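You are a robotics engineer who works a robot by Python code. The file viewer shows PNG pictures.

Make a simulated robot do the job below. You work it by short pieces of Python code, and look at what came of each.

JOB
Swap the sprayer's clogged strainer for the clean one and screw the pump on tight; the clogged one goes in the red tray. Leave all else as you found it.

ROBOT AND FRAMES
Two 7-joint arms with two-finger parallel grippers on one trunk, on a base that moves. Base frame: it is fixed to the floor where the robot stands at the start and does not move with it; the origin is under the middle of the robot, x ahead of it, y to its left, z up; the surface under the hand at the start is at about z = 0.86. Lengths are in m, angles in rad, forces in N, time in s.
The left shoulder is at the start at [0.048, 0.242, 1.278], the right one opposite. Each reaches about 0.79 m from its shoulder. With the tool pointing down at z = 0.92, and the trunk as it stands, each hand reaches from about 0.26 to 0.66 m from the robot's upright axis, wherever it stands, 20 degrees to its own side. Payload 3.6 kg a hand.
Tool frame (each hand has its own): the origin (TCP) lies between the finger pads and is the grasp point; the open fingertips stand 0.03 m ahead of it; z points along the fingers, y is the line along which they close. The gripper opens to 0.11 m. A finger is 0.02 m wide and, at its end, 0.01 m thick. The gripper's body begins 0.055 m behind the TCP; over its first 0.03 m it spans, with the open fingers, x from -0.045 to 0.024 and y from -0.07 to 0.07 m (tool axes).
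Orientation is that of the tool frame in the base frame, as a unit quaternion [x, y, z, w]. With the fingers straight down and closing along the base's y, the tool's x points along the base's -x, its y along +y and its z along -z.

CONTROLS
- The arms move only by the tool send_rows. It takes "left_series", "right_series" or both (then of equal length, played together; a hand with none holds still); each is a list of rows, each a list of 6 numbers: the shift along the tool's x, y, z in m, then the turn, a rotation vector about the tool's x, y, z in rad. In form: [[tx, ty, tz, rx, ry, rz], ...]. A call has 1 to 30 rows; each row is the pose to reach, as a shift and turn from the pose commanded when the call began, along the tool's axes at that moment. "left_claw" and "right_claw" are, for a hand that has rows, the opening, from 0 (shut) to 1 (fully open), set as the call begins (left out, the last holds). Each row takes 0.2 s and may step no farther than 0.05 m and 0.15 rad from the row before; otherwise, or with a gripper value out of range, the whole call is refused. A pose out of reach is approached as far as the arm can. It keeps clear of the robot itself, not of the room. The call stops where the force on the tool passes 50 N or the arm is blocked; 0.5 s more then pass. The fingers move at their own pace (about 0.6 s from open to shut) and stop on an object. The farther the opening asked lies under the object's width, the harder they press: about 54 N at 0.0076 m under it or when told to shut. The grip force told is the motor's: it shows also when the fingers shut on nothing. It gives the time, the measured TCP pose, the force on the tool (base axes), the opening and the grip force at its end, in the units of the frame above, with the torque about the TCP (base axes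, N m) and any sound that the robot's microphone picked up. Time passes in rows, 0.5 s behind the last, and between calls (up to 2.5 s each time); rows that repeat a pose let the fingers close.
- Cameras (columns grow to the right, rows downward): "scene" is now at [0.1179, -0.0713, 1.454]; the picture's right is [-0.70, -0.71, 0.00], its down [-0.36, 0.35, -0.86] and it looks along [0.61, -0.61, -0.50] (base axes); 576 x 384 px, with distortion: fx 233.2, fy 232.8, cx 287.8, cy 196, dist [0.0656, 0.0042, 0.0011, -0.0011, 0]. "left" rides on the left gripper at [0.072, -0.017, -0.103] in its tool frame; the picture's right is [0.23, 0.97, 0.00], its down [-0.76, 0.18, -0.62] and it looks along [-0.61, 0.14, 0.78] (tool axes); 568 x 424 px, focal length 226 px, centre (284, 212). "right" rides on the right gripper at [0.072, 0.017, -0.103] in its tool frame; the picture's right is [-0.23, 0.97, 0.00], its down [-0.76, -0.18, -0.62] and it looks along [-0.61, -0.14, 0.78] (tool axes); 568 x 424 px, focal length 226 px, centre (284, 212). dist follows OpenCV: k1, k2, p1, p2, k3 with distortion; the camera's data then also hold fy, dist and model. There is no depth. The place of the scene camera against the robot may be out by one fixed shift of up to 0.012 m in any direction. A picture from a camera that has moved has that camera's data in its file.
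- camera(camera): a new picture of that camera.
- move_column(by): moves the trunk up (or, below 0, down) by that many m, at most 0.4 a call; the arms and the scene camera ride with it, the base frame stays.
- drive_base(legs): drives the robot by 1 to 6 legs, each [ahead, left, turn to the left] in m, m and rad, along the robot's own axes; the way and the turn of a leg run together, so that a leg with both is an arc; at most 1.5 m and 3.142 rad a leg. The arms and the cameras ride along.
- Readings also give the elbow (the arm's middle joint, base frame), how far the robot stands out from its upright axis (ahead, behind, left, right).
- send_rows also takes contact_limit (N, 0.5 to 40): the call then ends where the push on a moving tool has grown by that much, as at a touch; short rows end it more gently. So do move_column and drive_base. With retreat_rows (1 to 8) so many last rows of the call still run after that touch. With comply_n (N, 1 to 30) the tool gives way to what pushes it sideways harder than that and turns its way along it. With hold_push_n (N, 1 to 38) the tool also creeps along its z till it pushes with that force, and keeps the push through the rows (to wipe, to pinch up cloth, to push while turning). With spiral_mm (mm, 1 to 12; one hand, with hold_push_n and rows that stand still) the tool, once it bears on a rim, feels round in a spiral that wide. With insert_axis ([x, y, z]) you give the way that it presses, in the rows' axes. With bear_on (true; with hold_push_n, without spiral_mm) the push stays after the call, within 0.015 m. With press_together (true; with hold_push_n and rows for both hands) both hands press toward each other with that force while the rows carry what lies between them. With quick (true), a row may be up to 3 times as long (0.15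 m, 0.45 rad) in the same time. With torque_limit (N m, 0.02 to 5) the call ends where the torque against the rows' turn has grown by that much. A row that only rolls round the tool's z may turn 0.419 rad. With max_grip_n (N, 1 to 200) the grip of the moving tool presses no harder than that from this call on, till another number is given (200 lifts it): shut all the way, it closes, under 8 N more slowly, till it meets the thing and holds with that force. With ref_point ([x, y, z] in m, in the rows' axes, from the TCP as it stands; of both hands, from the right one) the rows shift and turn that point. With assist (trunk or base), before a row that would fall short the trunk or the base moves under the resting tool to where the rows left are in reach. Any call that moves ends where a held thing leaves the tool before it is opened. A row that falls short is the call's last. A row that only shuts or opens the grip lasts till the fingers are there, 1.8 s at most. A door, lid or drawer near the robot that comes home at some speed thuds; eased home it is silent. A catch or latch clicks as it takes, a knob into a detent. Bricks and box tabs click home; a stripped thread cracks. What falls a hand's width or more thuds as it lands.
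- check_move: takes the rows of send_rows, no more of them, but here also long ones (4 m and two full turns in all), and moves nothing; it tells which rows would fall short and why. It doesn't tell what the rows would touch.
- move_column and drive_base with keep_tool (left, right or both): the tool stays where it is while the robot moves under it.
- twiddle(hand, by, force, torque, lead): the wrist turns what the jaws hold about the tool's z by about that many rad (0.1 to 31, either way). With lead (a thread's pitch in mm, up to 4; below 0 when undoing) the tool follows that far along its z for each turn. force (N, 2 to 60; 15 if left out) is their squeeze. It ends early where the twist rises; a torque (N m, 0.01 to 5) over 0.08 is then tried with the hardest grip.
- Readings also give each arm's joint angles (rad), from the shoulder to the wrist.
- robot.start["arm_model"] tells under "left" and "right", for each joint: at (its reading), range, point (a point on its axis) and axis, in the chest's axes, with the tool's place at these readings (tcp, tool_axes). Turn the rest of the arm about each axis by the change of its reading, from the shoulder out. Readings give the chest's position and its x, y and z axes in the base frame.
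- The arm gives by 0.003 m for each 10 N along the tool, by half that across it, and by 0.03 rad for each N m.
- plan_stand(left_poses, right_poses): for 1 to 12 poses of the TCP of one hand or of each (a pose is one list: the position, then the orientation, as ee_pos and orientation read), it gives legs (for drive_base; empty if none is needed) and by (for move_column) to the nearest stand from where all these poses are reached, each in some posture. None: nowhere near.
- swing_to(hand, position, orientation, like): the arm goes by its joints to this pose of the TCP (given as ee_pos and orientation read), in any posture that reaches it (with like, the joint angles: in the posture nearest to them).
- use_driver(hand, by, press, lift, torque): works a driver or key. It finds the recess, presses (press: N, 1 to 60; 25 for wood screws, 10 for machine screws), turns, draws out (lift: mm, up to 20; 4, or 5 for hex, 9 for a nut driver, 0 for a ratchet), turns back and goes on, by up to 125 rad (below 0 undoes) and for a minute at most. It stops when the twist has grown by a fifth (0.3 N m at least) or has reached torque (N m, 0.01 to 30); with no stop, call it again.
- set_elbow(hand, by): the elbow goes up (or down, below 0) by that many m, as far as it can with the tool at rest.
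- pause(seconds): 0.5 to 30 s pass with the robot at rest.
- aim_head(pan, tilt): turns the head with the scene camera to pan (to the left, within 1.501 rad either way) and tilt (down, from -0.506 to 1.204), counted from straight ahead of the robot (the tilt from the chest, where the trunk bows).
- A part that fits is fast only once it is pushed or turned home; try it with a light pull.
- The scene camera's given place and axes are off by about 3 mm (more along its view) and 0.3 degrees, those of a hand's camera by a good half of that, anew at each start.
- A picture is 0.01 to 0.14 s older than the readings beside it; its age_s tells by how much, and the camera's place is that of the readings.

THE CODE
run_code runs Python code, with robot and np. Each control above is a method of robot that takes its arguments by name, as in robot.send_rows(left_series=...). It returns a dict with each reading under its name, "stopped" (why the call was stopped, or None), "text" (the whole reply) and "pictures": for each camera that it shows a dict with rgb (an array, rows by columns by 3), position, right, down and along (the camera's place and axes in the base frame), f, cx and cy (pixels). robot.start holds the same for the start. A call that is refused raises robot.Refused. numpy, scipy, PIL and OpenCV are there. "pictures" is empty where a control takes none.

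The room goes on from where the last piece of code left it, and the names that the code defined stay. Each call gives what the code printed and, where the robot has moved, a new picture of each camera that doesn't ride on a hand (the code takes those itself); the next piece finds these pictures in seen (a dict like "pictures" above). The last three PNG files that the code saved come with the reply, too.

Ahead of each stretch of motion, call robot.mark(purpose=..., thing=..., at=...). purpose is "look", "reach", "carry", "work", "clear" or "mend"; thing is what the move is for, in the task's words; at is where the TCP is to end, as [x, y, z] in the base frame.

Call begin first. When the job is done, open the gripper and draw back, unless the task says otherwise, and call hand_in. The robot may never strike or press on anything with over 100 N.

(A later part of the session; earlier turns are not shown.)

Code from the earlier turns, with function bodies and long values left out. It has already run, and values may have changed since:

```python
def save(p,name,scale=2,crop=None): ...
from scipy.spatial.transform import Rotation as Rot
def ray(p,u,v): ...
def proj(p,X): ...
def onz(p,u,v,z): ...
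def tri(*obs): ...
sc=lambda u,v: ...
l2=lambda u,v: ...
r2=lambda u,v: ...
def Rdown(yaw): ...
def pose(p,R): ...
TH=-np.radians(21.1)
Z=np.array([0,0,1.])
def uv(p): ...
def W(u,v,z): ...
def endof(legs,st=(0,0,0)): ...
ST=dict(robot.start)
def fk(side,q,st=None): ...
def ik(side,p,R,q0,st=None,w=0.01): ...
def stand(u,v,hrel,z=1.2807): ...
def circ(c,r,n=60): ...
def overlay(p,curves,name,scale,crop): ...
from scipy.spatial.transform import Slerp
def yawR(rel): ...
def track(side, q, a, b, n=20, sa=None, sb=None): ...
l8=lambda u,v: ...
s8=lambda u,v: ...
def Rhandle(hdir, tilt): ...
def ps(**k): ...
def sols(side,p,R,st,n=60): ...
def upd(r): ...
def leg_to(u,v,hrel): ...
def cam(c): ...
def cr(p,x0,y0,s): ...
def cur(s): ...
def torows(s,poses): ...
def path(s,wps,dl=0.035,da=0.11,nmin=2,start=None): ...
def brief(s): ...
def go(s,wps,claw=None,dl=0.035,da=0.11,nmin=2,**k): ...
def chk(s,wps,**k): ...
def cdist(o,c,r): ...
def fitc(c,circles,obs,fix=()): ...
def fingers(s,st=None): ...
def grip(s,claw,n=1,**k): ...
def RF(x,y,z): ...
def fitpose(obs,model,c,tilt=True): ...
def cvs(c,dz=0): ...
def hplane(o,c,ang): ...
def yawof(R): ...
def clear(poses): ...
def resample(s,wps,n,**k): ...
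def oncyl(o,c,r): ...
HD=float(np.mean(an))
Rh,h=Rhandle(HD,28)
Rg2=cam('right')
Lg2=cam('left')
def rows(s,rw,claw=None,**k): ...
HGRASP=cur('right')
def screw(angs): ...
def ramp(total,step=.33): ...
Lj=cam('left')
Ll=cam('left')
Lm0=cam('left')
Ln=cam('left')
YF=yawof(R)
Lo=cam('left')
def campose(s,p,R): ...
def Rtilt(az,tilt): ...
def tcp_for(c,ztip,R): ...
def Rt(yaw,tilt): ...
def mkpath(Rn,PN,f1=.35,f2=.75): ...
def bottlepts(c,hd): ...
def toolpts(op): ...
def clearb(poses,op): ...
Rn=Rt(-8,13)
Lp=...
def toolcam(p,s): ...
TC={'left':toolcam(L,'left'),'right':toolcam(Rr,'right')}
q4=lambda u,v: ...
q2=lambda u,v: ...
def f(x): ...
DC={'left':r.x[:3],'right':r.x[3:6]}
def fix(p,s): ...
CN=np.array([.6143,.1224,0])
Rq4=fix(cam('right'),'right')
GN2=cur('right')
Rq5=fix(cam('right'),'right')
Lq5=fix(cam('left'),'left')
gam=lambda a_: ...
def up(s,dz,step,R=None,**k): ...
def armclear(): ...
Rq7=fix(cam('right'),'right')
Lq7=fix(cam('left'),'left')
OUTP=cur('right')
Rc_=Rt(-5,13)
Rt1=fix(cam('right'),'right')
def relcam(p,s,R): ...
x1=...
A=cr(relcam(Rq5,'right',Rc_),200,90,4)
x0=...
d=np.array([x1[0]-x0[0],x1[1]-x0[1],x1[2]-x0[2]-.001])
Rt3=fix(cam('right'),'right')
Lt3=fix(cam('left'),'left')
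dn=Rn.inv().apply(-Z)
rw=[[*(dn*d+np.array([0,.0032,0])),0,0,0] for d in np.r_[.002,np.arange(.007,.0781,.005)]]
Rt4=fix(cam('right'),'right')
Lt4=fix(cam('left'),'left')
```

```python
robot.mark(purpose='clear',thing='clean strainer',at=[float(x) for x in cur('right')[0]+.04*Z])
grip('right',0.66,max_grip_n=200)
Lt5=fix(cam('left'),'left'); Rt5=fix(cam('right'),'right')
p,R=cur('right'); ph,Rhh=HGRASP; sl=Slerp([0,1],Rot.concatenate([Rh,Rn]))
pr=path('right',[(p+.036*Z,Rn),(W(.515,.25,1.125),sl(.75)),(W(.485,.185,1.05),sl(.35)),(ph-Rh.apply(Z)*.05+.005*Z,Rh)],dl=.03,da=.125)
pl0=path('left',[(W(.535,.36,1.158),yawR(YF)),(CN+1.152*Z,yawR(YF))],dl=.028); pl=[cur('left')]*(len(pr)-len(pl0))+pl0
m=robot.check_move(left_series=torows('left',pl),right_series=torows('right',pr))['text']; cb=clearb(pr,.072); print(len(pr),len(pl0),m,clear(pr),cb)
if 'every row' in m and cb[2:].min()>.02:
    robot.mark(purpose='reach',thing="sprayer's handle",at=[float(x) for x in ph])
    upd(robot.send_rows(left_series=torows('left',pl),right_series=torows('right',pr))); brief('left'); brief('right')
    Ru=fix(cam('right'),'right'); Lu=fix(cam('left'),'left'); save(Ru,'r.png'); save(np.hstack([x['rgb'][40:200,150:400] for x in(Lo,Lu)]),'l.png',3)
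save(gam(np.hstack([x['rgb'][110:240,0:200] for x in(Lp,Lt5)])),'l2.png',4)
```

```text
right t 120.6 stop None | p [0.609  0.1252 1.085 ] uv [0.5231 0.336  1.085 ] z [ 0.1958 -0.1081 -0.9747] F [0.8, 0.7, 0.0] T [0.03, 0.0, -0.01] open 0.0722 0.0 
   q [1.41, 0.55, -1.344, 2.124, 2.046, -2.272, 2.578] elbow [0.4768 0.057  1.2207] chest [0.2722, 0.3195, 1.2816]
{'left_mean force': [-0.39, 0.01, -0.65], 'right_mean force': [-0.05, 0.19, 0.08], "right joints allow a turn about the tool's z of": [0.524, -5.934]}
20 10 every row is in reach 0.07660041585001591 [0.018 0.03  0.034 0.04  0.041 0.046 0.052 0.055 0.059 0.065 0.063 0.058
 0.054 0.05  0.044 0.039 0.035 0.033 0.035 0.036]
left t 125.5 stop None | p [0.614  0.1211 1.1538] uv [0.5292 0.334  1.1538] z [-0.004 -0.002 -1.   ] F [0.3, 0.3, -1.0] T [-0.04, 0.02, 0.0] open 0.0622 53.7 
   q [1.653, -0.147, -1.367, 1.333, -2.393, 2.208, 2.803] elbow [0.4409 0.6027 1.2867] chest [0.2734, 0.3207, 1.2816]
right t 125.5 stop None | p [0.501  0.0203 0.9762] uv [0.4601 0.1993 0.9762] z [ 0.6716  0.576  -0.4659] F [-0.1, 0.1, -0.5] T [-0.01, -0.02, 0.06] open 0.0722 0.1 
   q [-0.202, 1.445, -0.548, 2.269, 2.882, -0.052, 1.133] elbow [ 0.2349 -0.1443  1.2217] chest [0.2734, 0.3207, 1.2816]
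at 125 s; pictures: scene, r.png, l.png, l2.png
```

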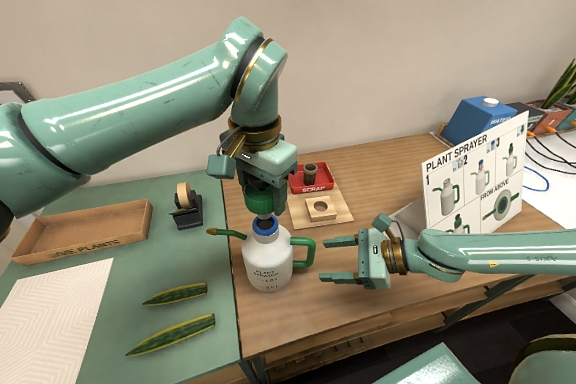

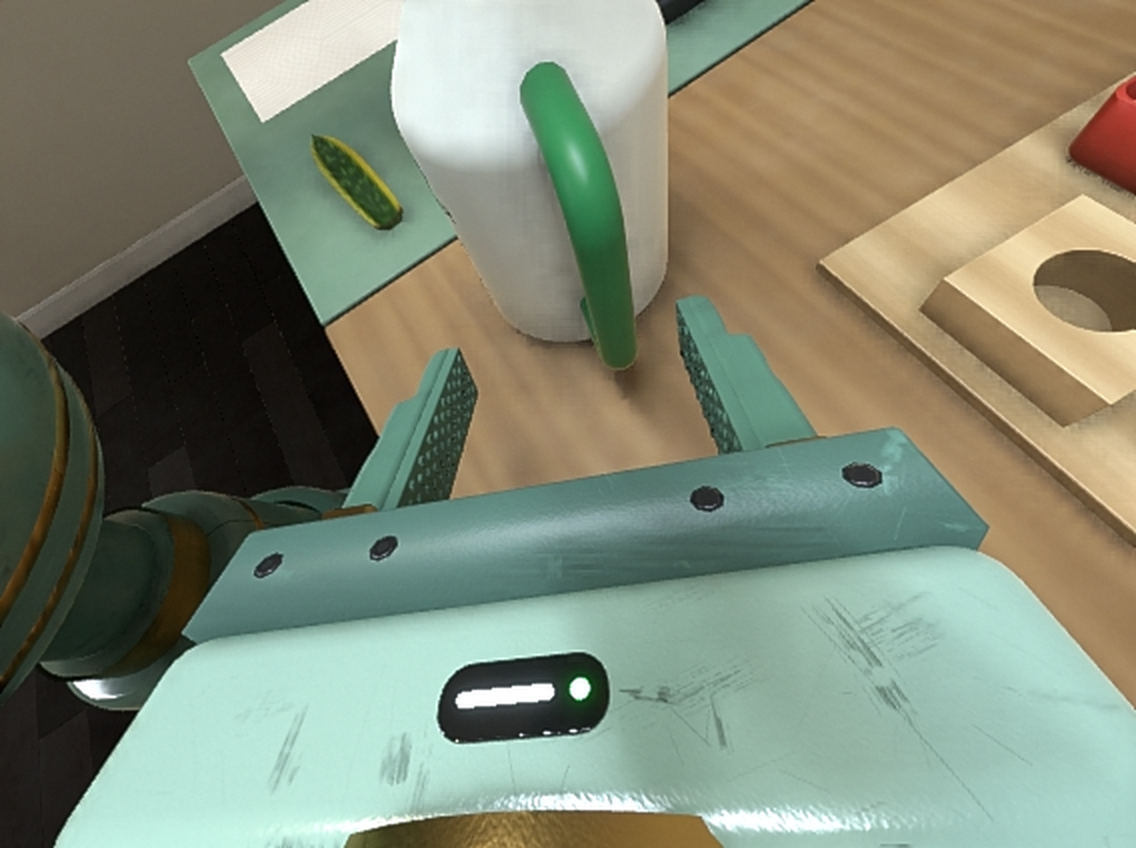

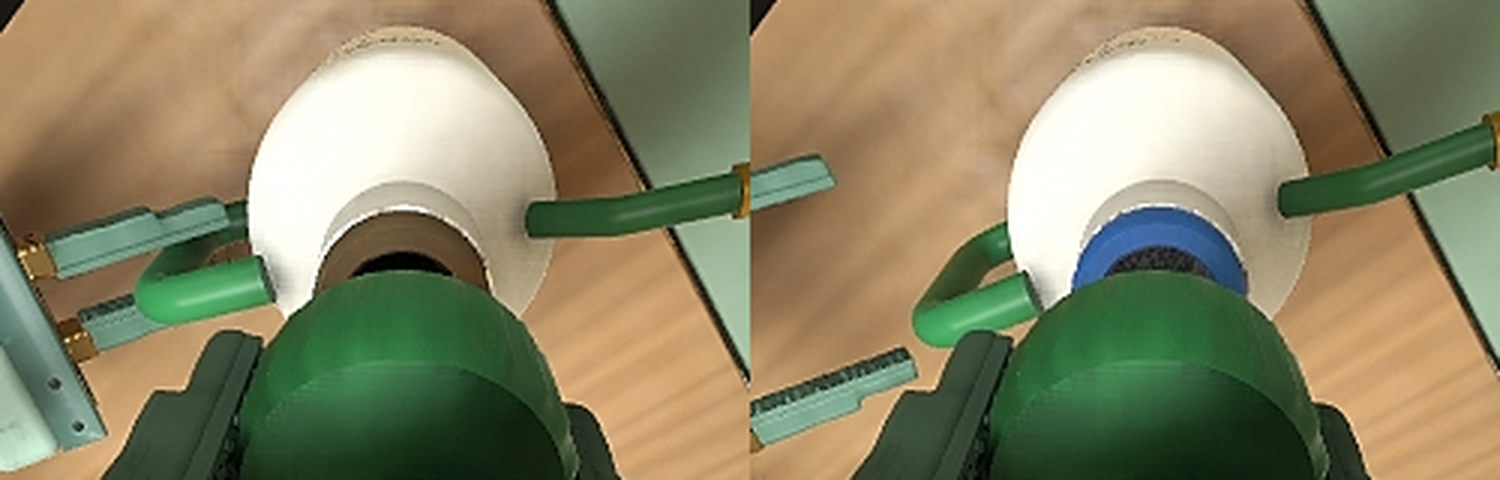

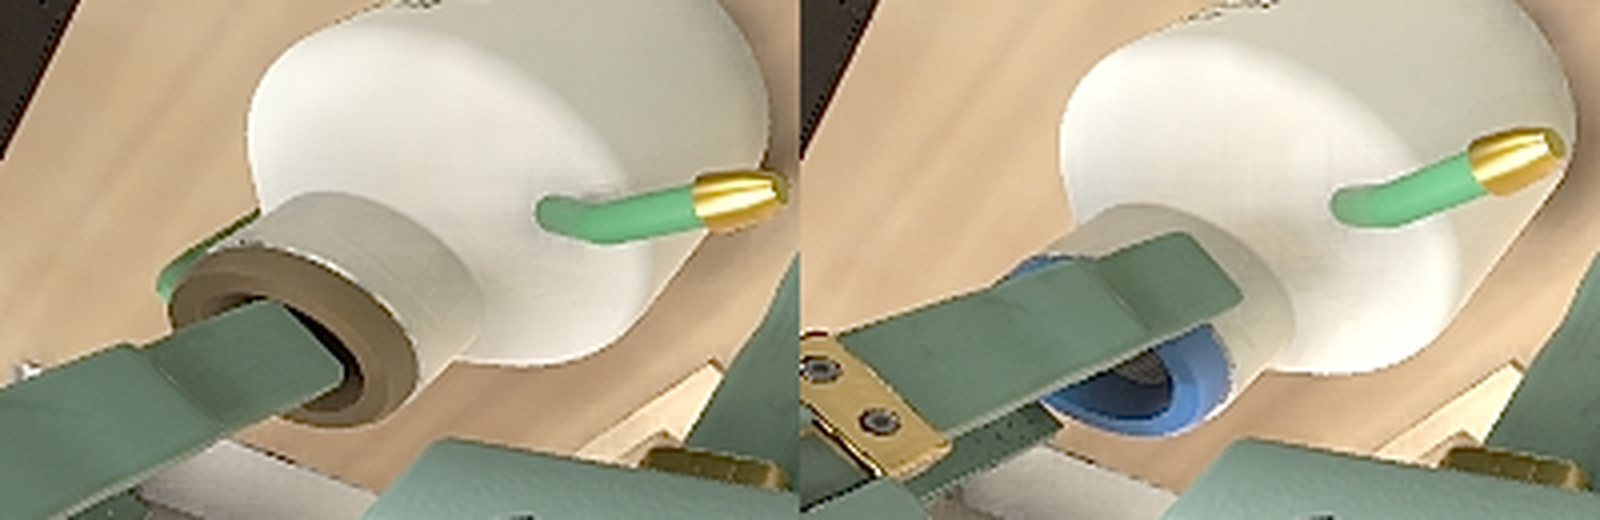

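```python
ru=cr(Ru,0,0,2); lu=cr(Lu,150-250,40,3); lo=cr(fix(Lo,'left'),150,40,3)
xa=fitc(CN[:2],{'nb':(1.022,.0257),'sh':(.985,.057)},{'nb':[lu(1162,180),lu(1110,198),lu(1215,199)],'sh':[lu(1008,200),lu(1310,200),lu(1035,290),lu(1285,295)]},fix=[('nb',0),('sh',0),('nb',1)])
xb=fitc(CN[:2],{'nb':(1.022,.0257),'sh':(.985,.057)},{'nb':[lo(405,180),lo(352,198),lo(457,199)],'sh':[lo(248,200),lo(556,195),lo(275,290),lo(530,300)]},fix=[('nb',0),('sh',0),('nb',1)])
CN=np.r_[xa[:2],0]
bars=[oncyl(o,CN,.101) for o in[ru(594,230),ru(604,275),ru(613,320)]]
for X in bars: print(X,np.degrees(np.arctan2(*(X-CN)[[1,0]])-TH))
for o,c_ in[(lu(950,322),CN),(lo(170,297),np.r_[xb[:2],0])]: print(np.degrees(np.arctan2(*(onz(*o,1.0)-c_)[[1,0]])-TH))
bar=np.mean(bars,0); PH2=np.r_[bar[:2],.948]+h*.007+Rh.apply([0,.001,0])
for hd in(HD,-114,-110): chk('right',[(PH2,Rhandle(hd,28)[0])],dl=.02)
print(armclear())
```

```text
c [0.6172 0.121 ] {'nb': array([1.022 , 0.0257]), 'sh': array([0.985 , 0.0563])} rms 0.38
c [0.6142 0.1234] {'nb': array([1.022 , 0.0257]), 'sh': array([0.985 , 0.0566])} rms 0.39
[0.5527 0.0433 0.9855] -108.56001576297994
[0.5531 0.043  0.9646] -108.27617777783365
[0.5533 0.0428 0.9377] -108.13347034078161
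-108.43748123535919
-116.52727715246594
4 every row is in reach
4 every row is in reach
4 every row is in reach
0.144
at 125 s; pictures: scene
```

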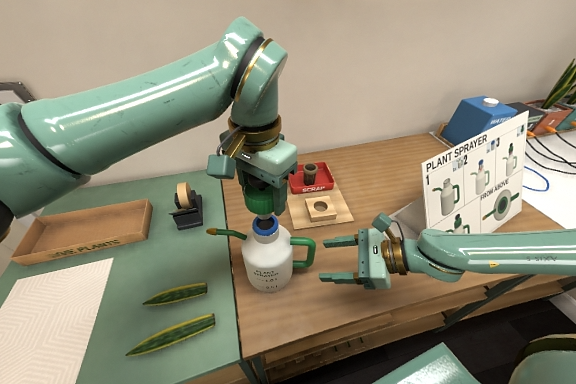

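```python
Rh2,h2=Rhandle(-116,28)
robot.mark(purpose='reach',thing="sprayer's handle",at=[float(x) for x in PH2])
go('right',[(PH2-Rh2.apply(Z)*.028,Rh2),(PH2,Rh2)],claw=0.45,dl=.02); print(armclear())
Rv=cam('right'); Lv=cam('left'); save(np.hstack([x['rgb'][0:260,180:400] for x in(Rg2,Rv)]),'r.png',3); save(Lv,'l.png',5,(120,40,400,220))
```

```text
right t 126.8 stop None | p [0.5488 0.0384 0.9485] uv [0.4982 0.2334 0.9485] z [ 0.6487  0.5968 -0.4721] F [0.1, 0.7, 0.2] T [0.02, 0.01, 0.01] open 0.0491 0.0 
   q [0.651, 1.304, -1.374, 2.121, 2.423, -0.023, 1.616] elbow [ 0.2917 -0.1246  1.191 ] chest [0.2727, 0.3196, 1.2804]
{"right joints allow a turn about the tool's z of": [1.745, -5.411]}
0.125
at 127 s; pictures: scene, r.png, l.png
```

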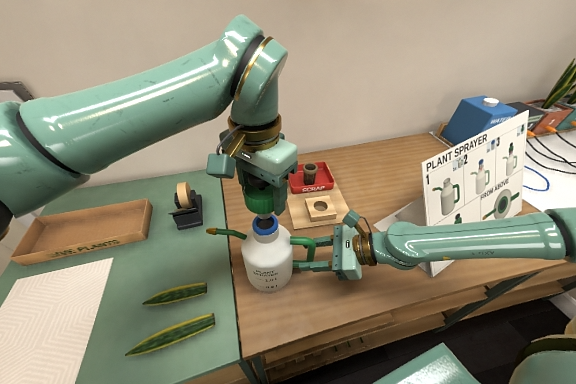

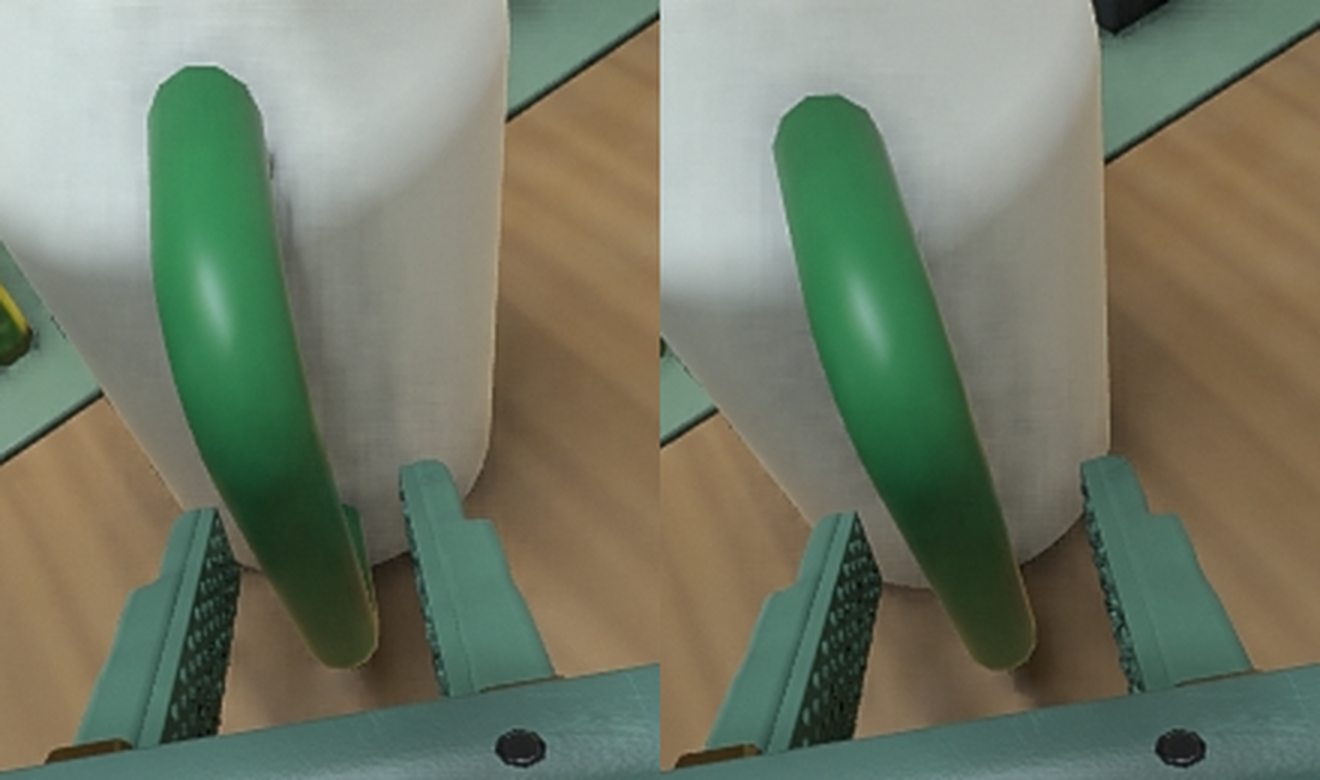

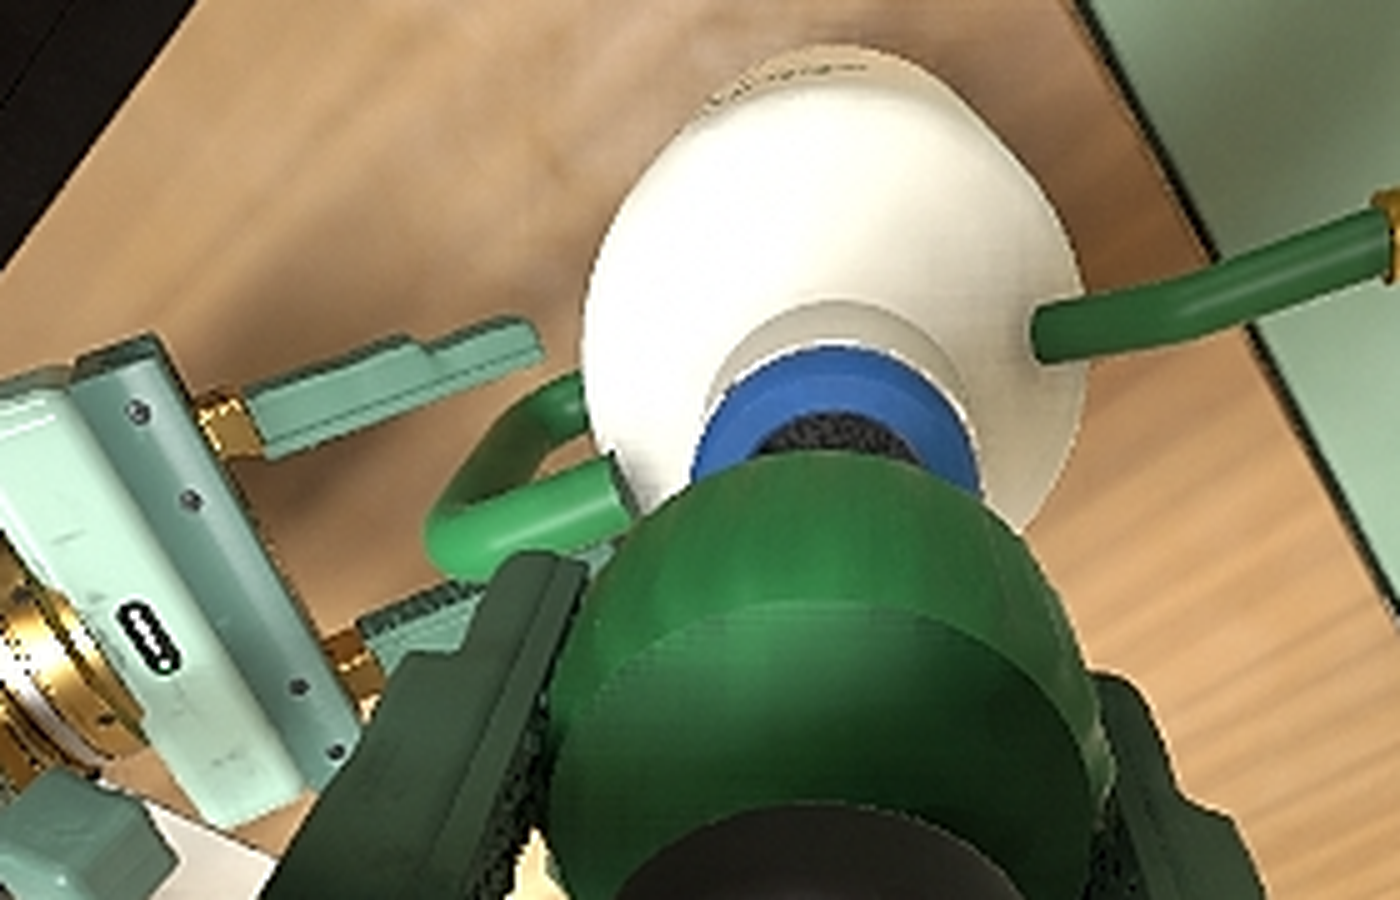

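```python
rows('right',[[0,.001,0,0,0,0]]*2,claw=0.0,max_grip_n=200)
Lw=cam('left')
from scipy.ndimage import map_coordinates, gaussian_filter
def edges(p,c,r,angs,w=5,ch=lambda a_:a_[...,2].astype(float),sign=0):
    img=gaussian_filter(ch(p['rgb']),.6); out=[]; c2=proj(p,c)
    for q in proj(p,circ(c,r,73)[:-1]):
        n=(q-c2)/np.linalg.norm(q-c2); an=np.degrees(np.arctan2(-n[1],n[0]))%360
        if not any(a0<=an<=a1 for a0,a1 in angs): continue
        t=np.arange(-w,w+.01,.2); v=map_coordinates(img,[q[1]+t*n[1],q[0]+t*n[0]],order=3); g_=np.gradient(v); i=np.argmax(np.abs(g_) if sign==0 else sign*g_)
        out.append((p,*(q+t[i]*n)))
    return out
def shoulder(pic,ztcp):
    p=relcam(pic,'left',yawR(YF)); z=.985-ztcp; o=edges(p,[0,0,z],.057,[(0,45),(135,178),(325,345)],sign=-1)
    return fitc([0,0],{'sh':(z,.057)},{'sh':o},fix=[('sh',0),('sh',1)])
for pic,z in[(Ll,1.0675),(Ln,1.0729),(Lo,1.1485),(Lw,1.153)]: shoulder(pic,z)
p=relcam(Lw,'left',yawR(YF)); o=edges(p,[0,0,-.03],.0307,[(35,145)],ch=lambda a_:a_[...,1].astype(float)-.5*a_[...,0]-.5*a_[...,2],sign=-1)
xc=fitc([0,0],{'capb':(-.03,.0307)},{'capb':o},fix=[('capb',1)])
save(np.hstack([x['rgb'][80:160,230:340] for x in(Lo,Lw)]),'l.png',7)
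```

```text
right t 127.2 stop None | p [0.5501 0.0372 0.9495] uv [0.4998 0.2327 0.9495] z [ 0.6487  0.5968 -0.4721] F [-1.0, -0.4, 1.0] T [-0.07, 0.06, 0.03] open 0.0171 53.9 
   q [0.639, 1.304, -1.36, 2.117, 2.426, -0.03, 1.616] elbow [ 0.2879 -0.122   1.1881] chest [0.2727, 0.3196, 1.2804]
{"right joints allow a turn about the tool's z of": [1.745, -5.411]}
c [0.0003 0.0012] {'sh': array([-0.0825,  0.057 ])} rms 1.47
c [-0.0004  0.0006] {'sh': array([-0.0879,  0.0571])} rms 1.31
c [ 0.0003 -0.0005] {'sh': array([-0.1635,  0.057 ])} rms 0.84
c [0.0036 0.0002] {'sh': array([-0.168,  0.057])} rms 0.95
c [0.0006 0.0001] {'capb': array([-0.03  ,  0.0307])} rms 0.31
at 127 s; pictures: scene, l.png
```

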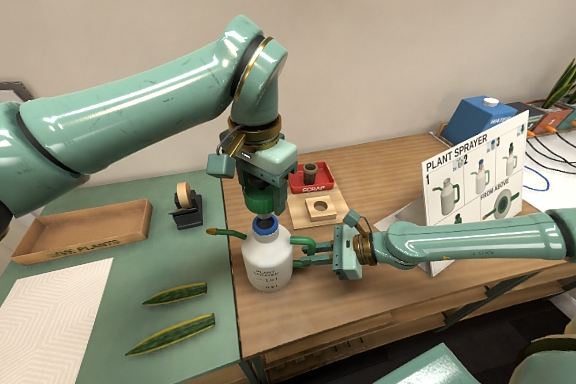

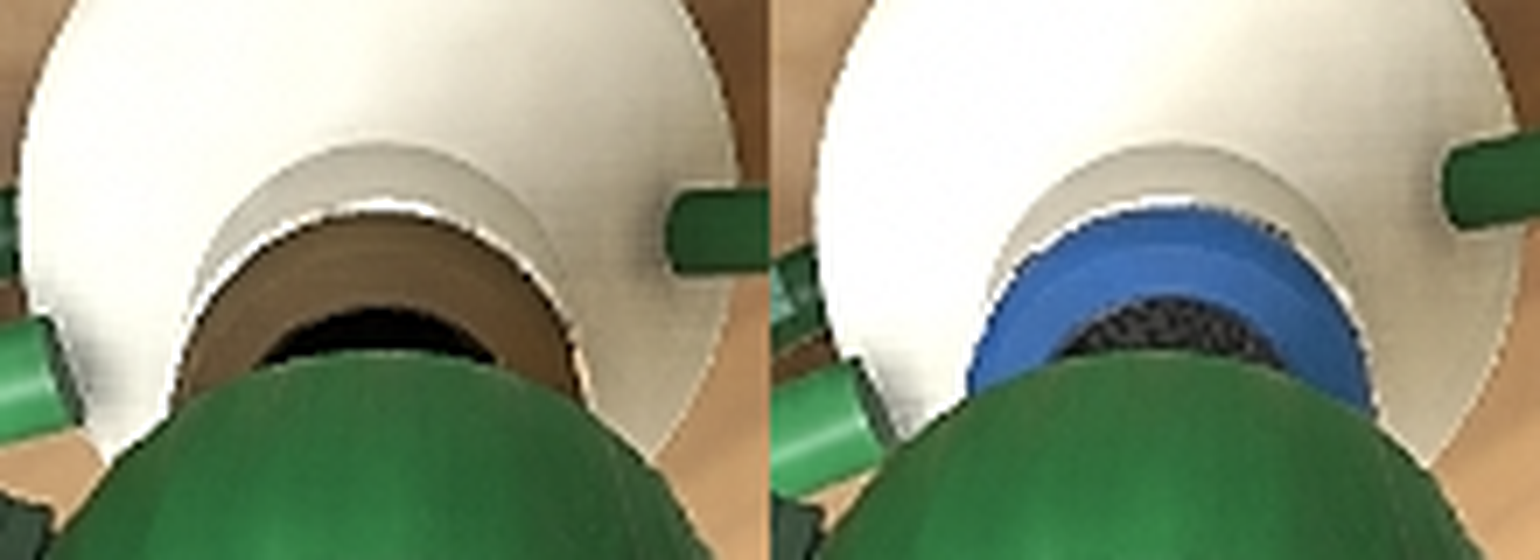

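```python
RY=yawR(YF); off=np.array([.0032,.0003,0])
robot.mark(purpose='carry',thing='pump',at=[float(x) for x in CN+1.071*Z])
rows('left',[[*RY.inv().apply(off-Z*d),0,0,0] for d in ramp(.054,.008)],contact_limit=4)
Lx=cam('left'); xs=shoulder(Lx,1.099)
save(np.hstack([x['rgb'][50:200,200:370] for x in(Ln,Lx)]),'l.png',4); save(cam('scene'),'s.png',7,(200,160,340,300))
```

```text
left t 129.9 stop None | p [0.6173 0.1227 1.0979] uv [0.5317 0.3367 1.0979] z [-0.0012 -0.0016 -1.    ] F [0.4, 0.7, -0.9] T [0.02, 0.0, -0.05] open 0.0622 53.6 
   q [1.541, -0.131, -1.412, 1.354, -2.44, 2.121, 2.845] elbow [0.4378 0.61   1.2507] chest [0.2726, 0.3196, 1.2804]
{"left joints allow a turn about the tool's z of": [5.934, -0.349]}
c [ 0.0002 -0.0009] {'sh': array([-0.114 ,  0.0571])} rms 1.59
at 130 s; pictures: scene, l.png, s.png
```

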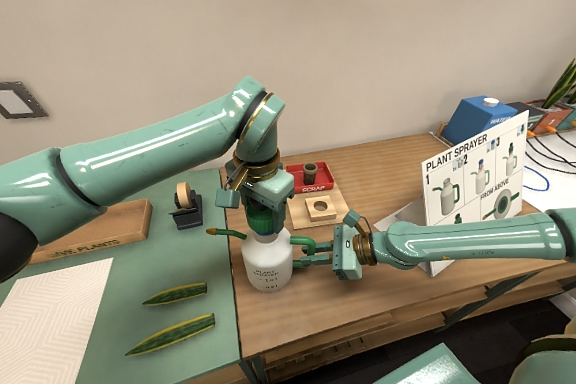

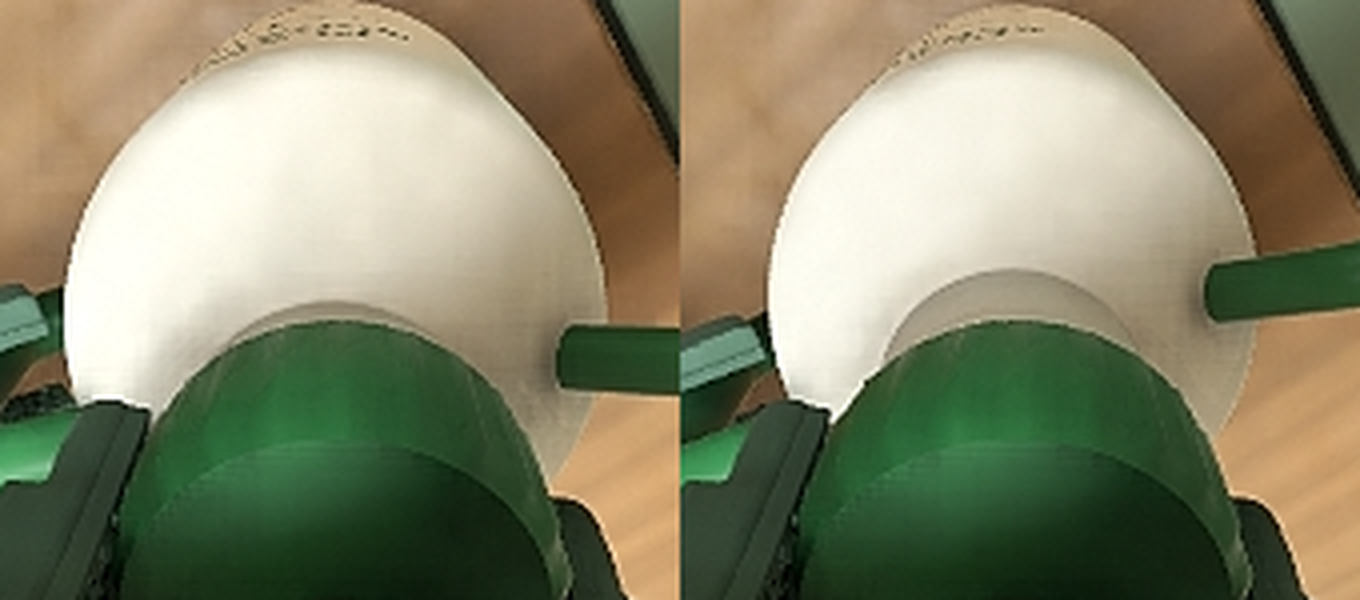

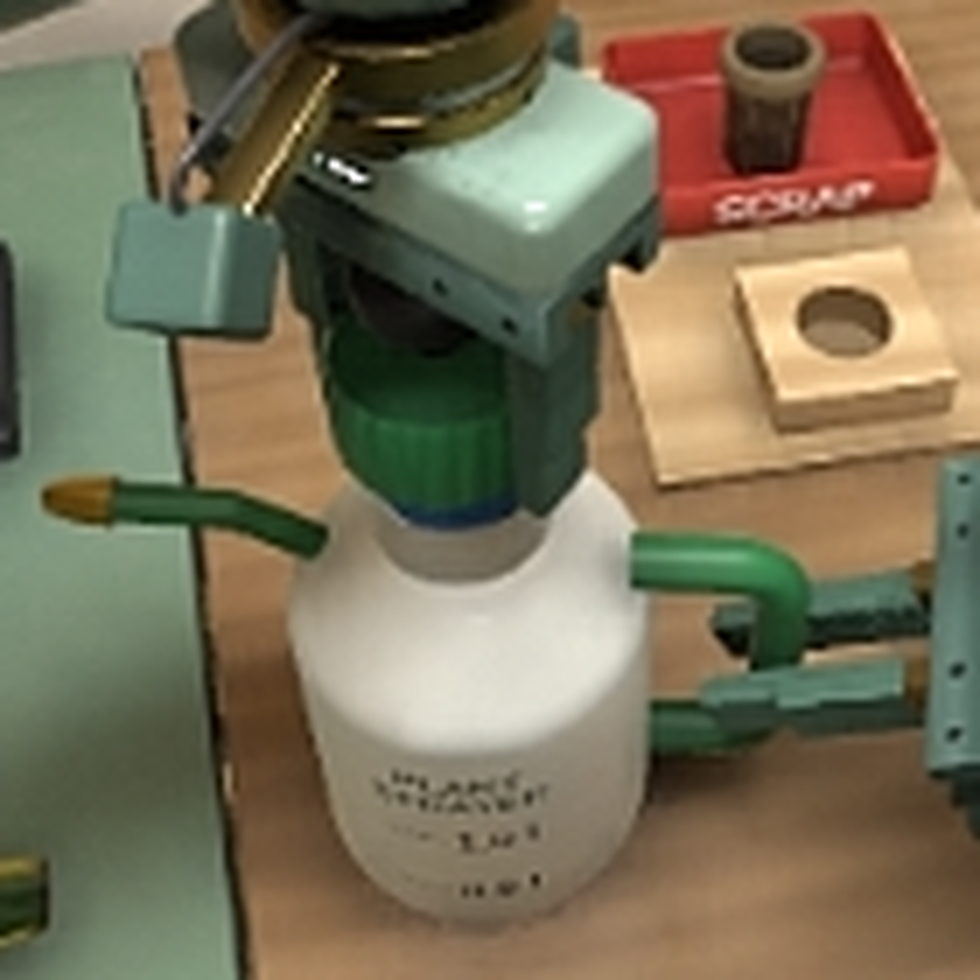

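```python
off=np.array([.0002,-.0007,0])
rows('left',[[*RY.inv().apply(off-Z*d),0,0,0] for d in ramp(.033,.003)],contact_limit=5); brief('right')
Ly=cam('left'); xs=shoulder(Ly,cur('left')[0][2])
save(np.hstack([x['rgb'][50:200,200:370] for x in(Ln,Ly)]),'l.png',4)
```

```text
left t 132.8 stop stopped in row 12 (left hand): the force on the tool changed by as much as was asked; the commanded pose now lies on the row's line, as far along as the tool got | p [0.6172 0.1208 1.0721] uv [0.5323 0.3349 1.0721] z [-0.002 -0.006 -1.   ] F [-0.1, -0.7, -1.7] T [-0.07, 0.0, -0.03] open 0.0622 54.1 
   q [1.487, -0.133, -1.436, 1.346, -2.463, 2.073, 2.861] elbow [0.4373 0.6063 1.2326] chest [0.2727, 0.3198, 1.2803]
{"left joints allow a turn about the tool's z of": [6.109, -0.349], 'stopped in row 12 (left hand)': "the force on the tool changed by as much as was asked; the commanded pose now lies on the row's line, as far along as the tool got"}
right t 132.8 stop stopped in row 12 (left hand): the force on the tool changed by as much as was asked; the commanded pose now lies on the row's line, as far along as the tool got | p [0.5498 0.0393 0.9485] uv [0.4988 0.2346 0.9485] z [ 0.648   0.5988 -0.4707] F [-0.6, 1.4, 0.2] T [0.08, -0.01, 0.0] open 0.0174 53.6 
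   q [0.637, 1.3, -1.356, 2.115, 2.428, -0.031, 1.616] elbow [ 0.2872 -0.1249  1.1913] chest [0.2727, 0.3198, 1.2803]
c [0.0005 0.0013] {'sh': array([-0.0871,  0.0571])} rms 0.99
at 133 s; pictures: scene, l.png
```

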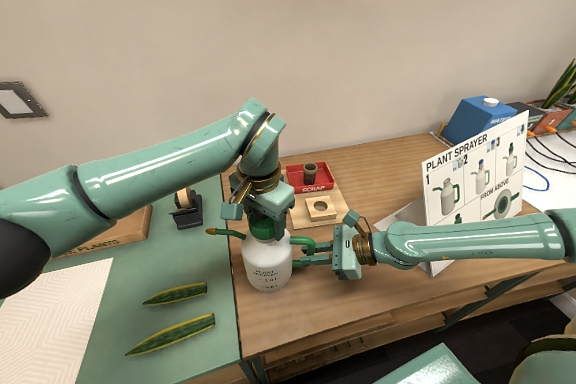

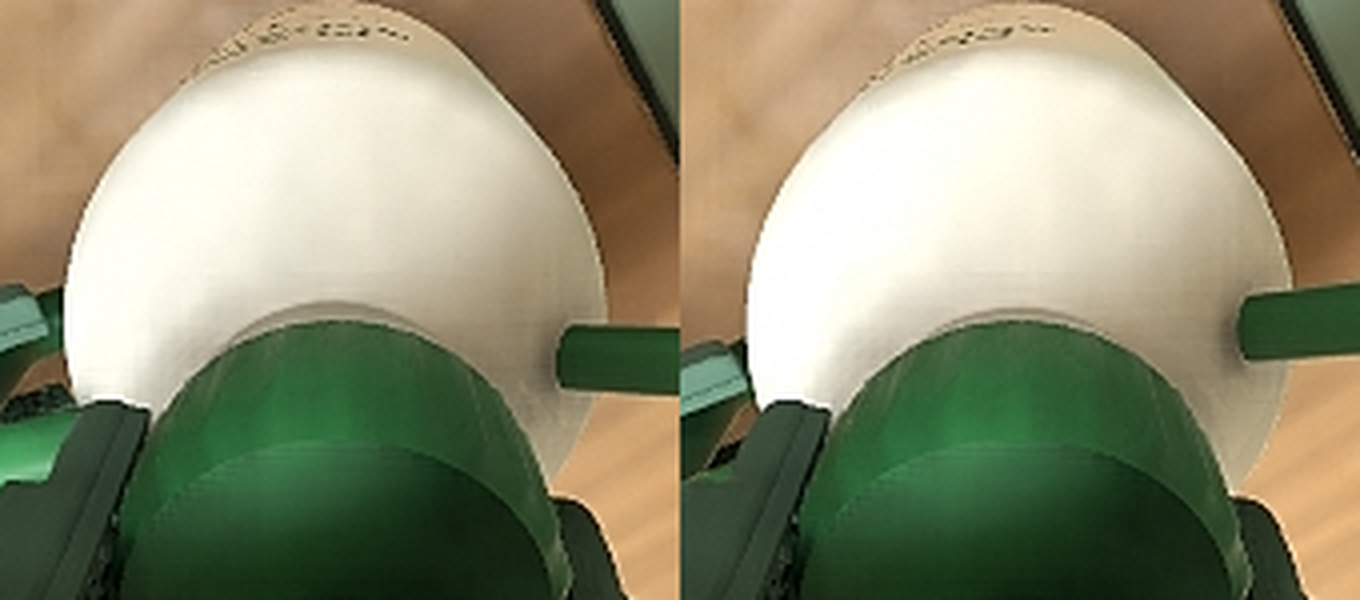

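```python
robot.mark(purpose='work',thing='pump',at=[float(x) for x in CN+1.061*Z])
y0=yawof(cur('left')[1])
rw=screw(ramp(5.7,.3))
for r_ in rw: r_[2]+=.001
rows('left',rw,hold_push_n=4,torque_limit=0.5); brief('right'); print(y0,yawof(cur('left')[1]))
Lz=cam('left'); save(np.hstack([x['rgb'][50:200,200:370] for x in(Lm0,Lz)]),'l.png',4); save(cam('scene'),'s.png',7,(200,170,340,300))
```

```text
left t 137.2 stop None | p [0.6175 0.1202 1.0679] uv [0.5328 0.3344 1.0679] z [ 0.0024 -0.0051 -1.    ] F [0.6, -1.6, 3.2] T [-0.32, 0.05, 0.08] open 0.0622 53.8 
   q [1.861, -0.169, -1.899, 1.347, -1.714, 1.506, -2.592] elbow [0.4364 0.5947 1.3351] chest [0.2725, 0.3196, 1.2804]
{"left joints allow a turn about the tool's z of": [0.349, -5.934]}
right t 137.2 stop None | p [0.5495 0.0391 0.9485] uv [0.4986 0.2343 0.9485] z [ 0.6497  0.5983 -0.469 ] F [0.7, -1.1, 2.0] T [0.01, 0.03, -0.03] open 0.0174 54.0 
   q [0.646, 1.302, -1.367, 2.117, 2.426, -0.026, 1.616] elbow [ 0.2891 -0.1238  1.1913] chest [0.2725, 0.3196, 1.2804]
-52.06630400430286 -18.52327085431721
at 137 s; pictures: scene, l.png, s.png
```

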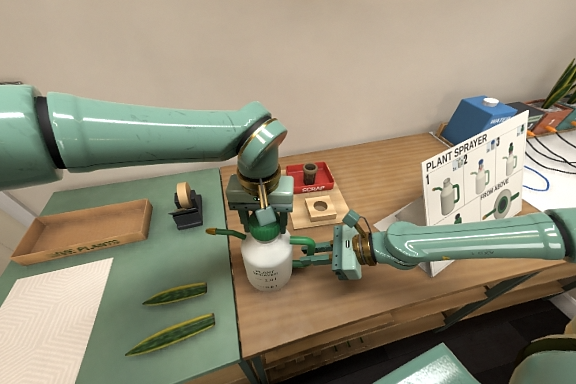

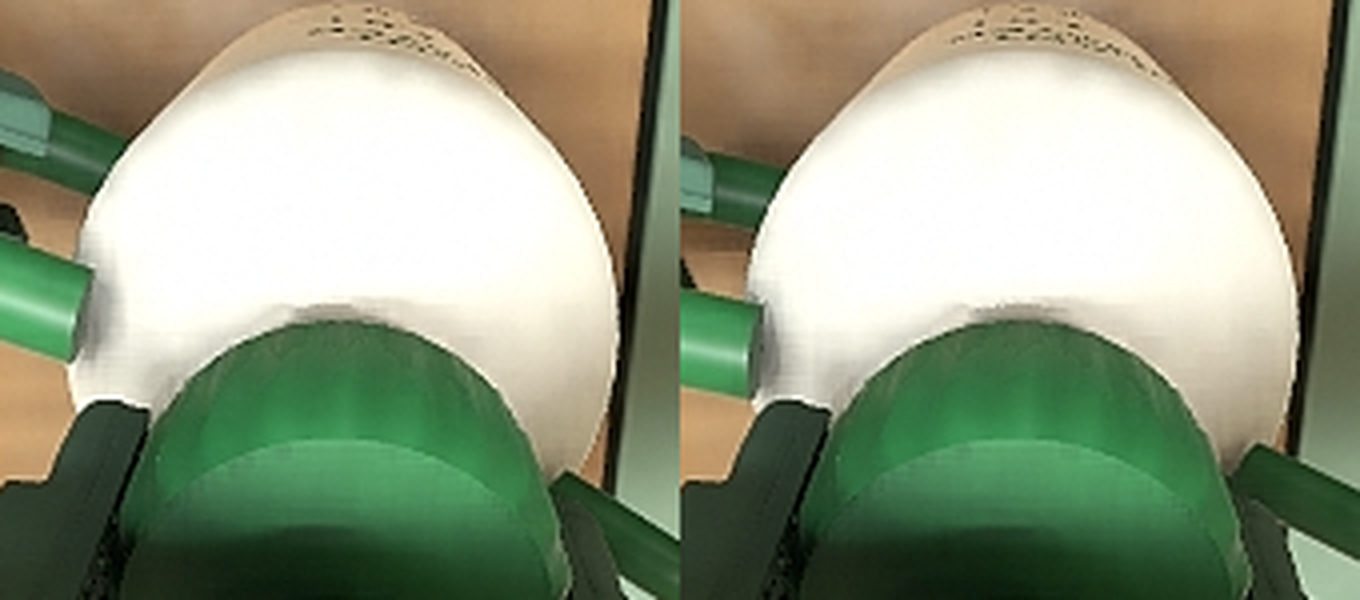

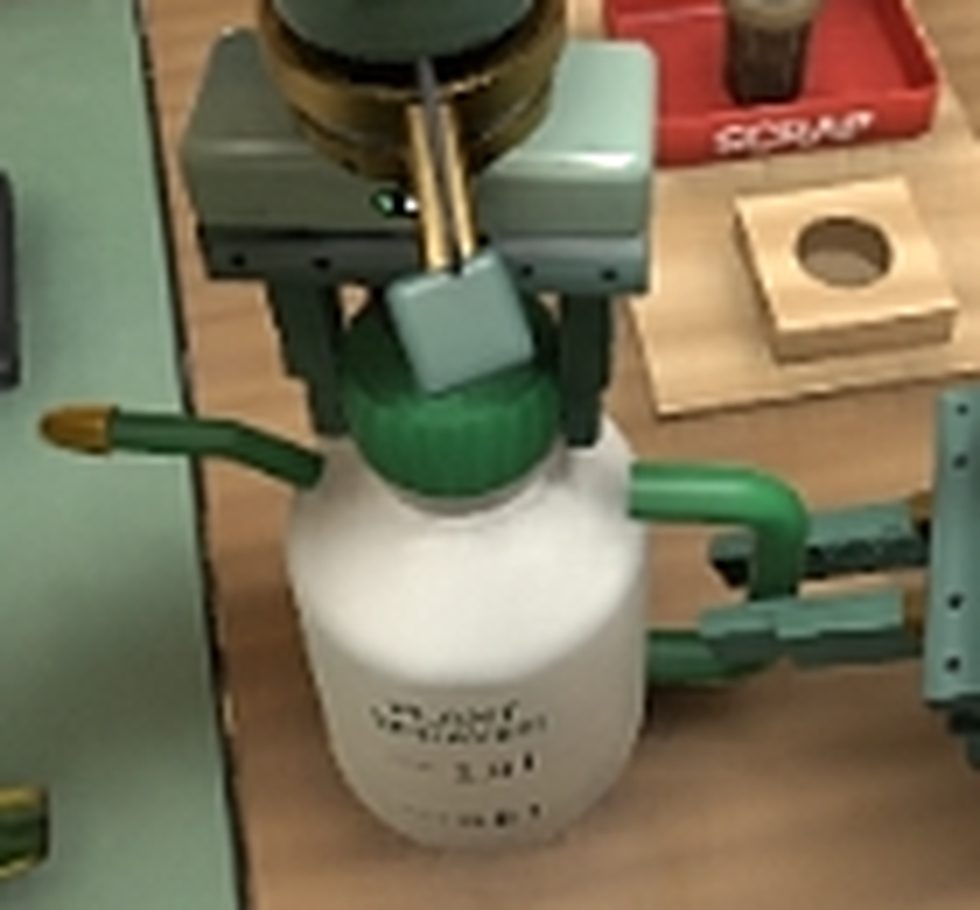

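```python
def rollback(a,dz=0):
    rows('left',[[0,0,dz,0,0,0]]*2+[[0,0,dz,0,0,a_] for a_ in ramp(a,.4)],claw=0.71); grip('left',0.0)
rollback(-5.7,-.001)
rw=screw(ramp(5.7,.3))
for r_ in rw: r_[2]+=.0005
r=rows('left',rw,torque_limit=0.5); brief('right')
if r['stopped'] is None: rollback(-5.7,0)
Lz2=cam('left'); save(np.hstack([x['rgb'][50:200,200:370] for x in(Lj,Lz2)]),'l.png',4); save(cam('scene'),'s.png',7,(200,170,340,300))
```

```text
left t 141.1 stop None | p [0.6184 0.1215 1.0675] uv [0.5332 0.336  1.0675] z [ 0.0032 -0.0024 -1.    ] F [-0.7, -0.8, 0.3] T [0.03, 0.03, 0.0] open 0.0782 0.0 
   q [1.569, -0.124, -1.546, 1.353, -2.286, 1.932, 2.965] elbow [0.4401 0.6108 1.2559] chest [0.2727, 0.3197, 1.2802]
{"left joints allow a turn about the tool's z of": [6.109, -0.349]}
left t 142.0 stop None | p [0.6185 0.1213 1.068 ] uv [0.5334 0.3358 1.068 ] z [ 0.0004 -0.0028 -1.    ] F [-0.7, 2.0, 1.0] T [0.0, -0.04, -0.01] open 0.0621 53.6 
   q [1.571, -0.124, -1.546, 1.349, -2.283, 1.932, 2.958] elbow [0.4401 0.6108 1.2559] chest [0.2726, 0.3198, 1.2802]
{'left_mean force': [-0.22, 0.44, 0.5], 'right_mean force': [0.18, -0.35, 0.89], "left joints allow a turn about the tool's z of": [6.109, -0.349]}
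left t 146.4 stop None | p [0.617  0.1201 1.0644] uv [0.5324 0.3342 1.0644] z [ 0.0044  0.0005 -1.    ] F [0.8, 0.4, 4.5] T [-0.02, 0.06, 0.08] open 0.0621 53.9 
   q [1.869, -0.176, -1.922, 1.349, -1.691, 1.485, -2.583] elbow [0.4346 0.5956 1.3364] chest [0.2718, 0.3204, 1.2806]
{"left joints allow a turn about the tool's z of": [0.349, -5.934]}
right t 146.4 stop None | p [0.5496 0.0393 0.9485] uv [0.4986 0.2345 0.9485] z [ 0.6515  0.5977 -0.4673] F [-0.2, -0.4, 1.3] T [0.04, -0.04, -0.11] open 0.0174 54.2 
   q [0.634, 1.299, -1.356, 2.115, 2.426, -0.026, 1.614] elbow [ 0.289  -0.1235  1.1882] chest [0.2718, 0.3204, 1.2806]
left t 150.7 stop None | p [0.6187 0.1222 1.0636] uv [0.5332 0.3367 1.0636] z [ 0.  0. -1.] F [0.2, 0.3, 0.7] T [0.03, -0.03, -0.01] open 0.0783 0.0 
   q [1.559, -0.124, -1.552, 1.347, -2.286, 1.923, 2.964] elbow [0.4409 0.6083 1.2534] chest [0.2717, 0.3204, 1.2809]
{"left joints allow a turn about the tool's z of": [6.109, -0.349]}
left t 151.7 stop None | p [0.6188 0.1219 1.064 ] uv [0.5334 0.3365 1.064 ] z [ 0.  0. -1.] F [-0.4, 0.7, 1.2] T [-0.01, 0.02, -0.03] open 0.063 54.6 
   q [1.56, -0.126, -1.553, 1.344, -2.283, 1.923, 2.958] elbow [0.4409 0.6083 1.2534] chest [0.2717, 0.3205, 1.2808]
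{'left_mean force': [-0.93, 0.78, 0.92], 'right_mean force': [0.48, 0.02, 1.09], "left joints allow a turn about the tool's z of": [6.109, -0.349]}
at 152 s; pictures: scene, l.png, s.png
```

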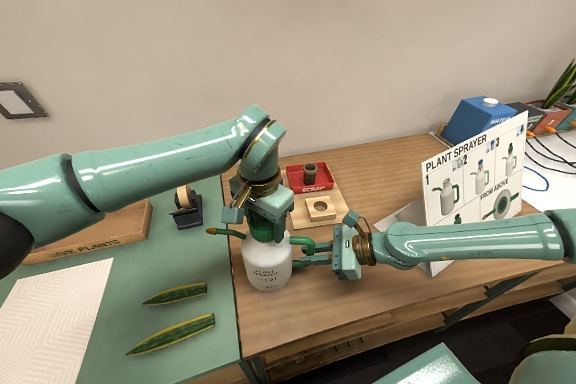

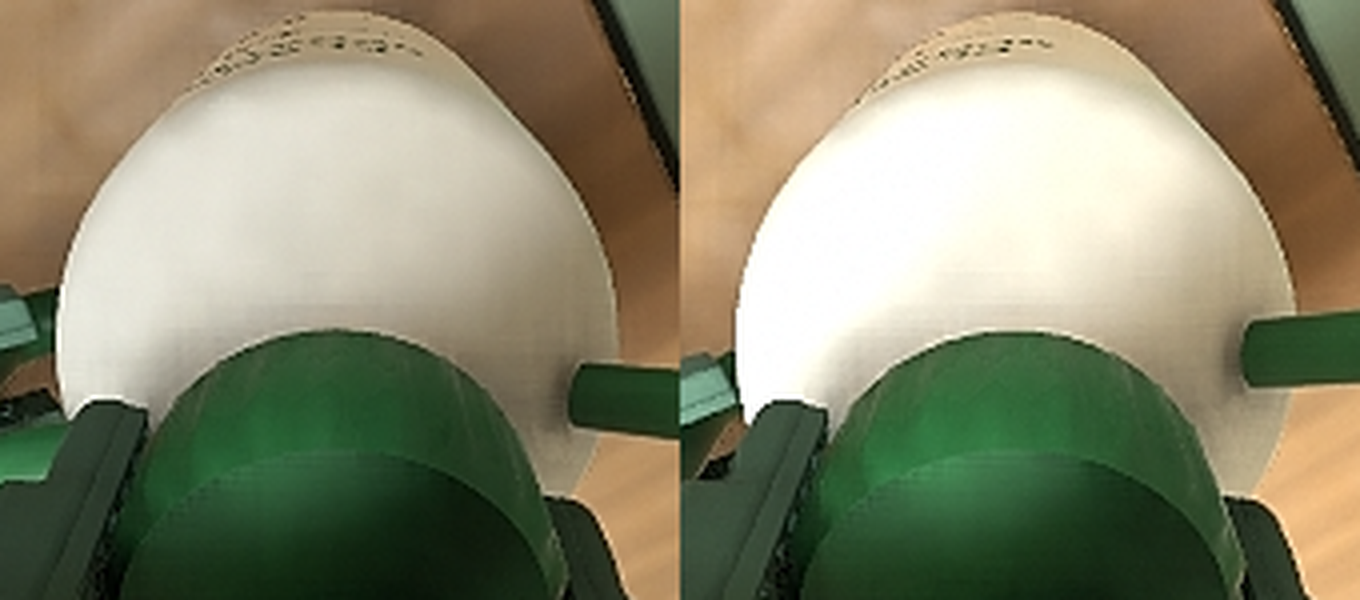

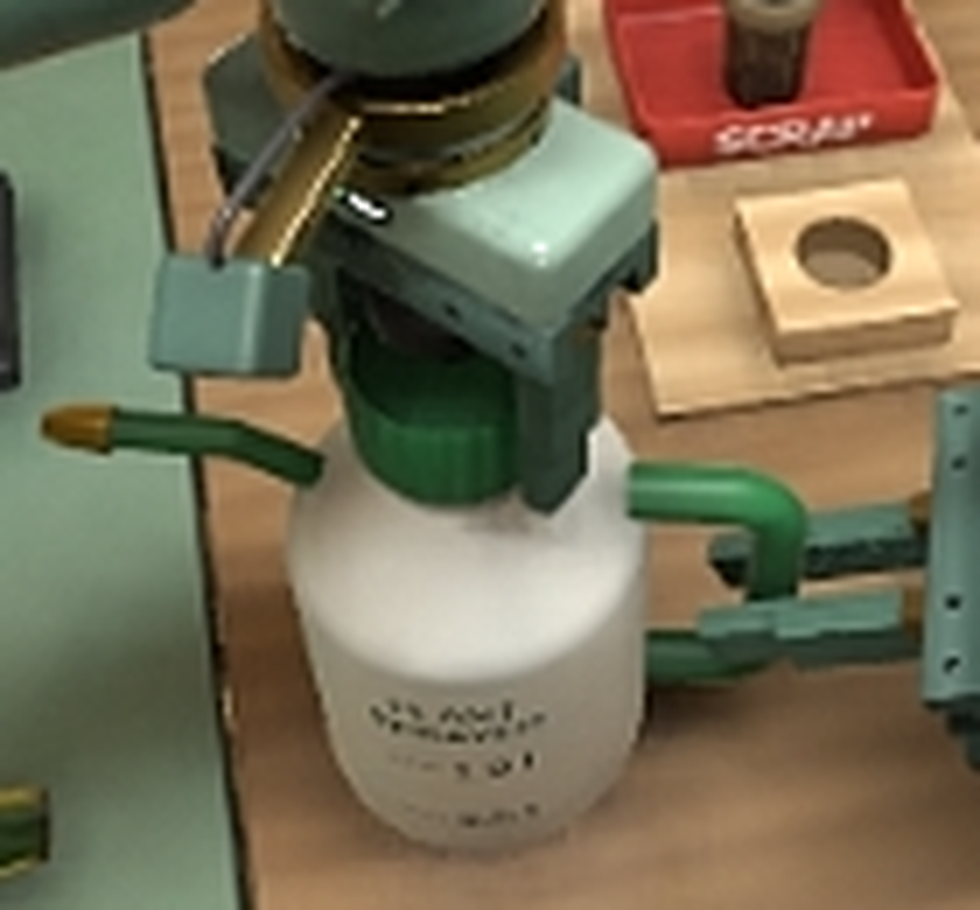

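```python
y0=yawof(cur('left')[1])
angs=np.cumsum([.15]+[.3]*10+[.22,.17]+[.125]*17); print(angs[-1])
rw=screw(angs)
r=rows('left',rw,torque_limit=0.6); brief('right'); y1=yawof(cur('left')[1]); print('turned',np.radians((y0-y1)%360),y1)
Lz3=cam('left'); save(np.hstack([x['rgb'][50:200,200:370] for x in(Lg2,Lz3)]),'l.png',4); save(cam('scene'),'s.png',7,(200,170,340,300))
```

```text
5.664999999999999
left t 156.5 stop stopped in row 22 (left hand): the torque grew by the amount asked; the commanded pose is now the measured one | p [0.6157 0.1197 1.0607] uv [0.5313 0.3333 1.0607] z [ 0.0014  0.0025 -1.    ] F [-2.3, 0.4, 1.3] T [0.11, -0.06, -0.55] open 0.063 54.3 
   q [1.827, -0.171, -1.881, 1.339, -1.758, 1.532, -1.367] elbow [0.4352 0.5963 1.3265] chest [0.2719, 0.3204, 1.2801]
{"left joints allow a turn about the tool's z of": [1.571, -4.712], 'stopped in row 22 (left hand)': 'the torque grew by the amount asked; the commanded pose is now the measured one'}
right t 156.5 stop stopped in row 22 (left hand): the torque grew by the amount asked; the commanded pose is now the measured one | p [0.5497 0.0394 0.9485] uv [0.4987 0.2346 0.9485] z [ 0.646   0.5995 -0.4724] F [3.1, -0.2, 2.3] T [-0.04, 0.15, 0.34] open 0.0172 53.7 
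   q [0.644, 1.3, -1.365, 2.115, 2.428, -0.03, 1.618] elbow [ 0.2883 -0.1237  1.1892] chest [0.2719, 0.3204, 1.2801]
turned 4.476848291268138 51.84135233377373
at 157 s; pictures: scene, l.png, s.png
```

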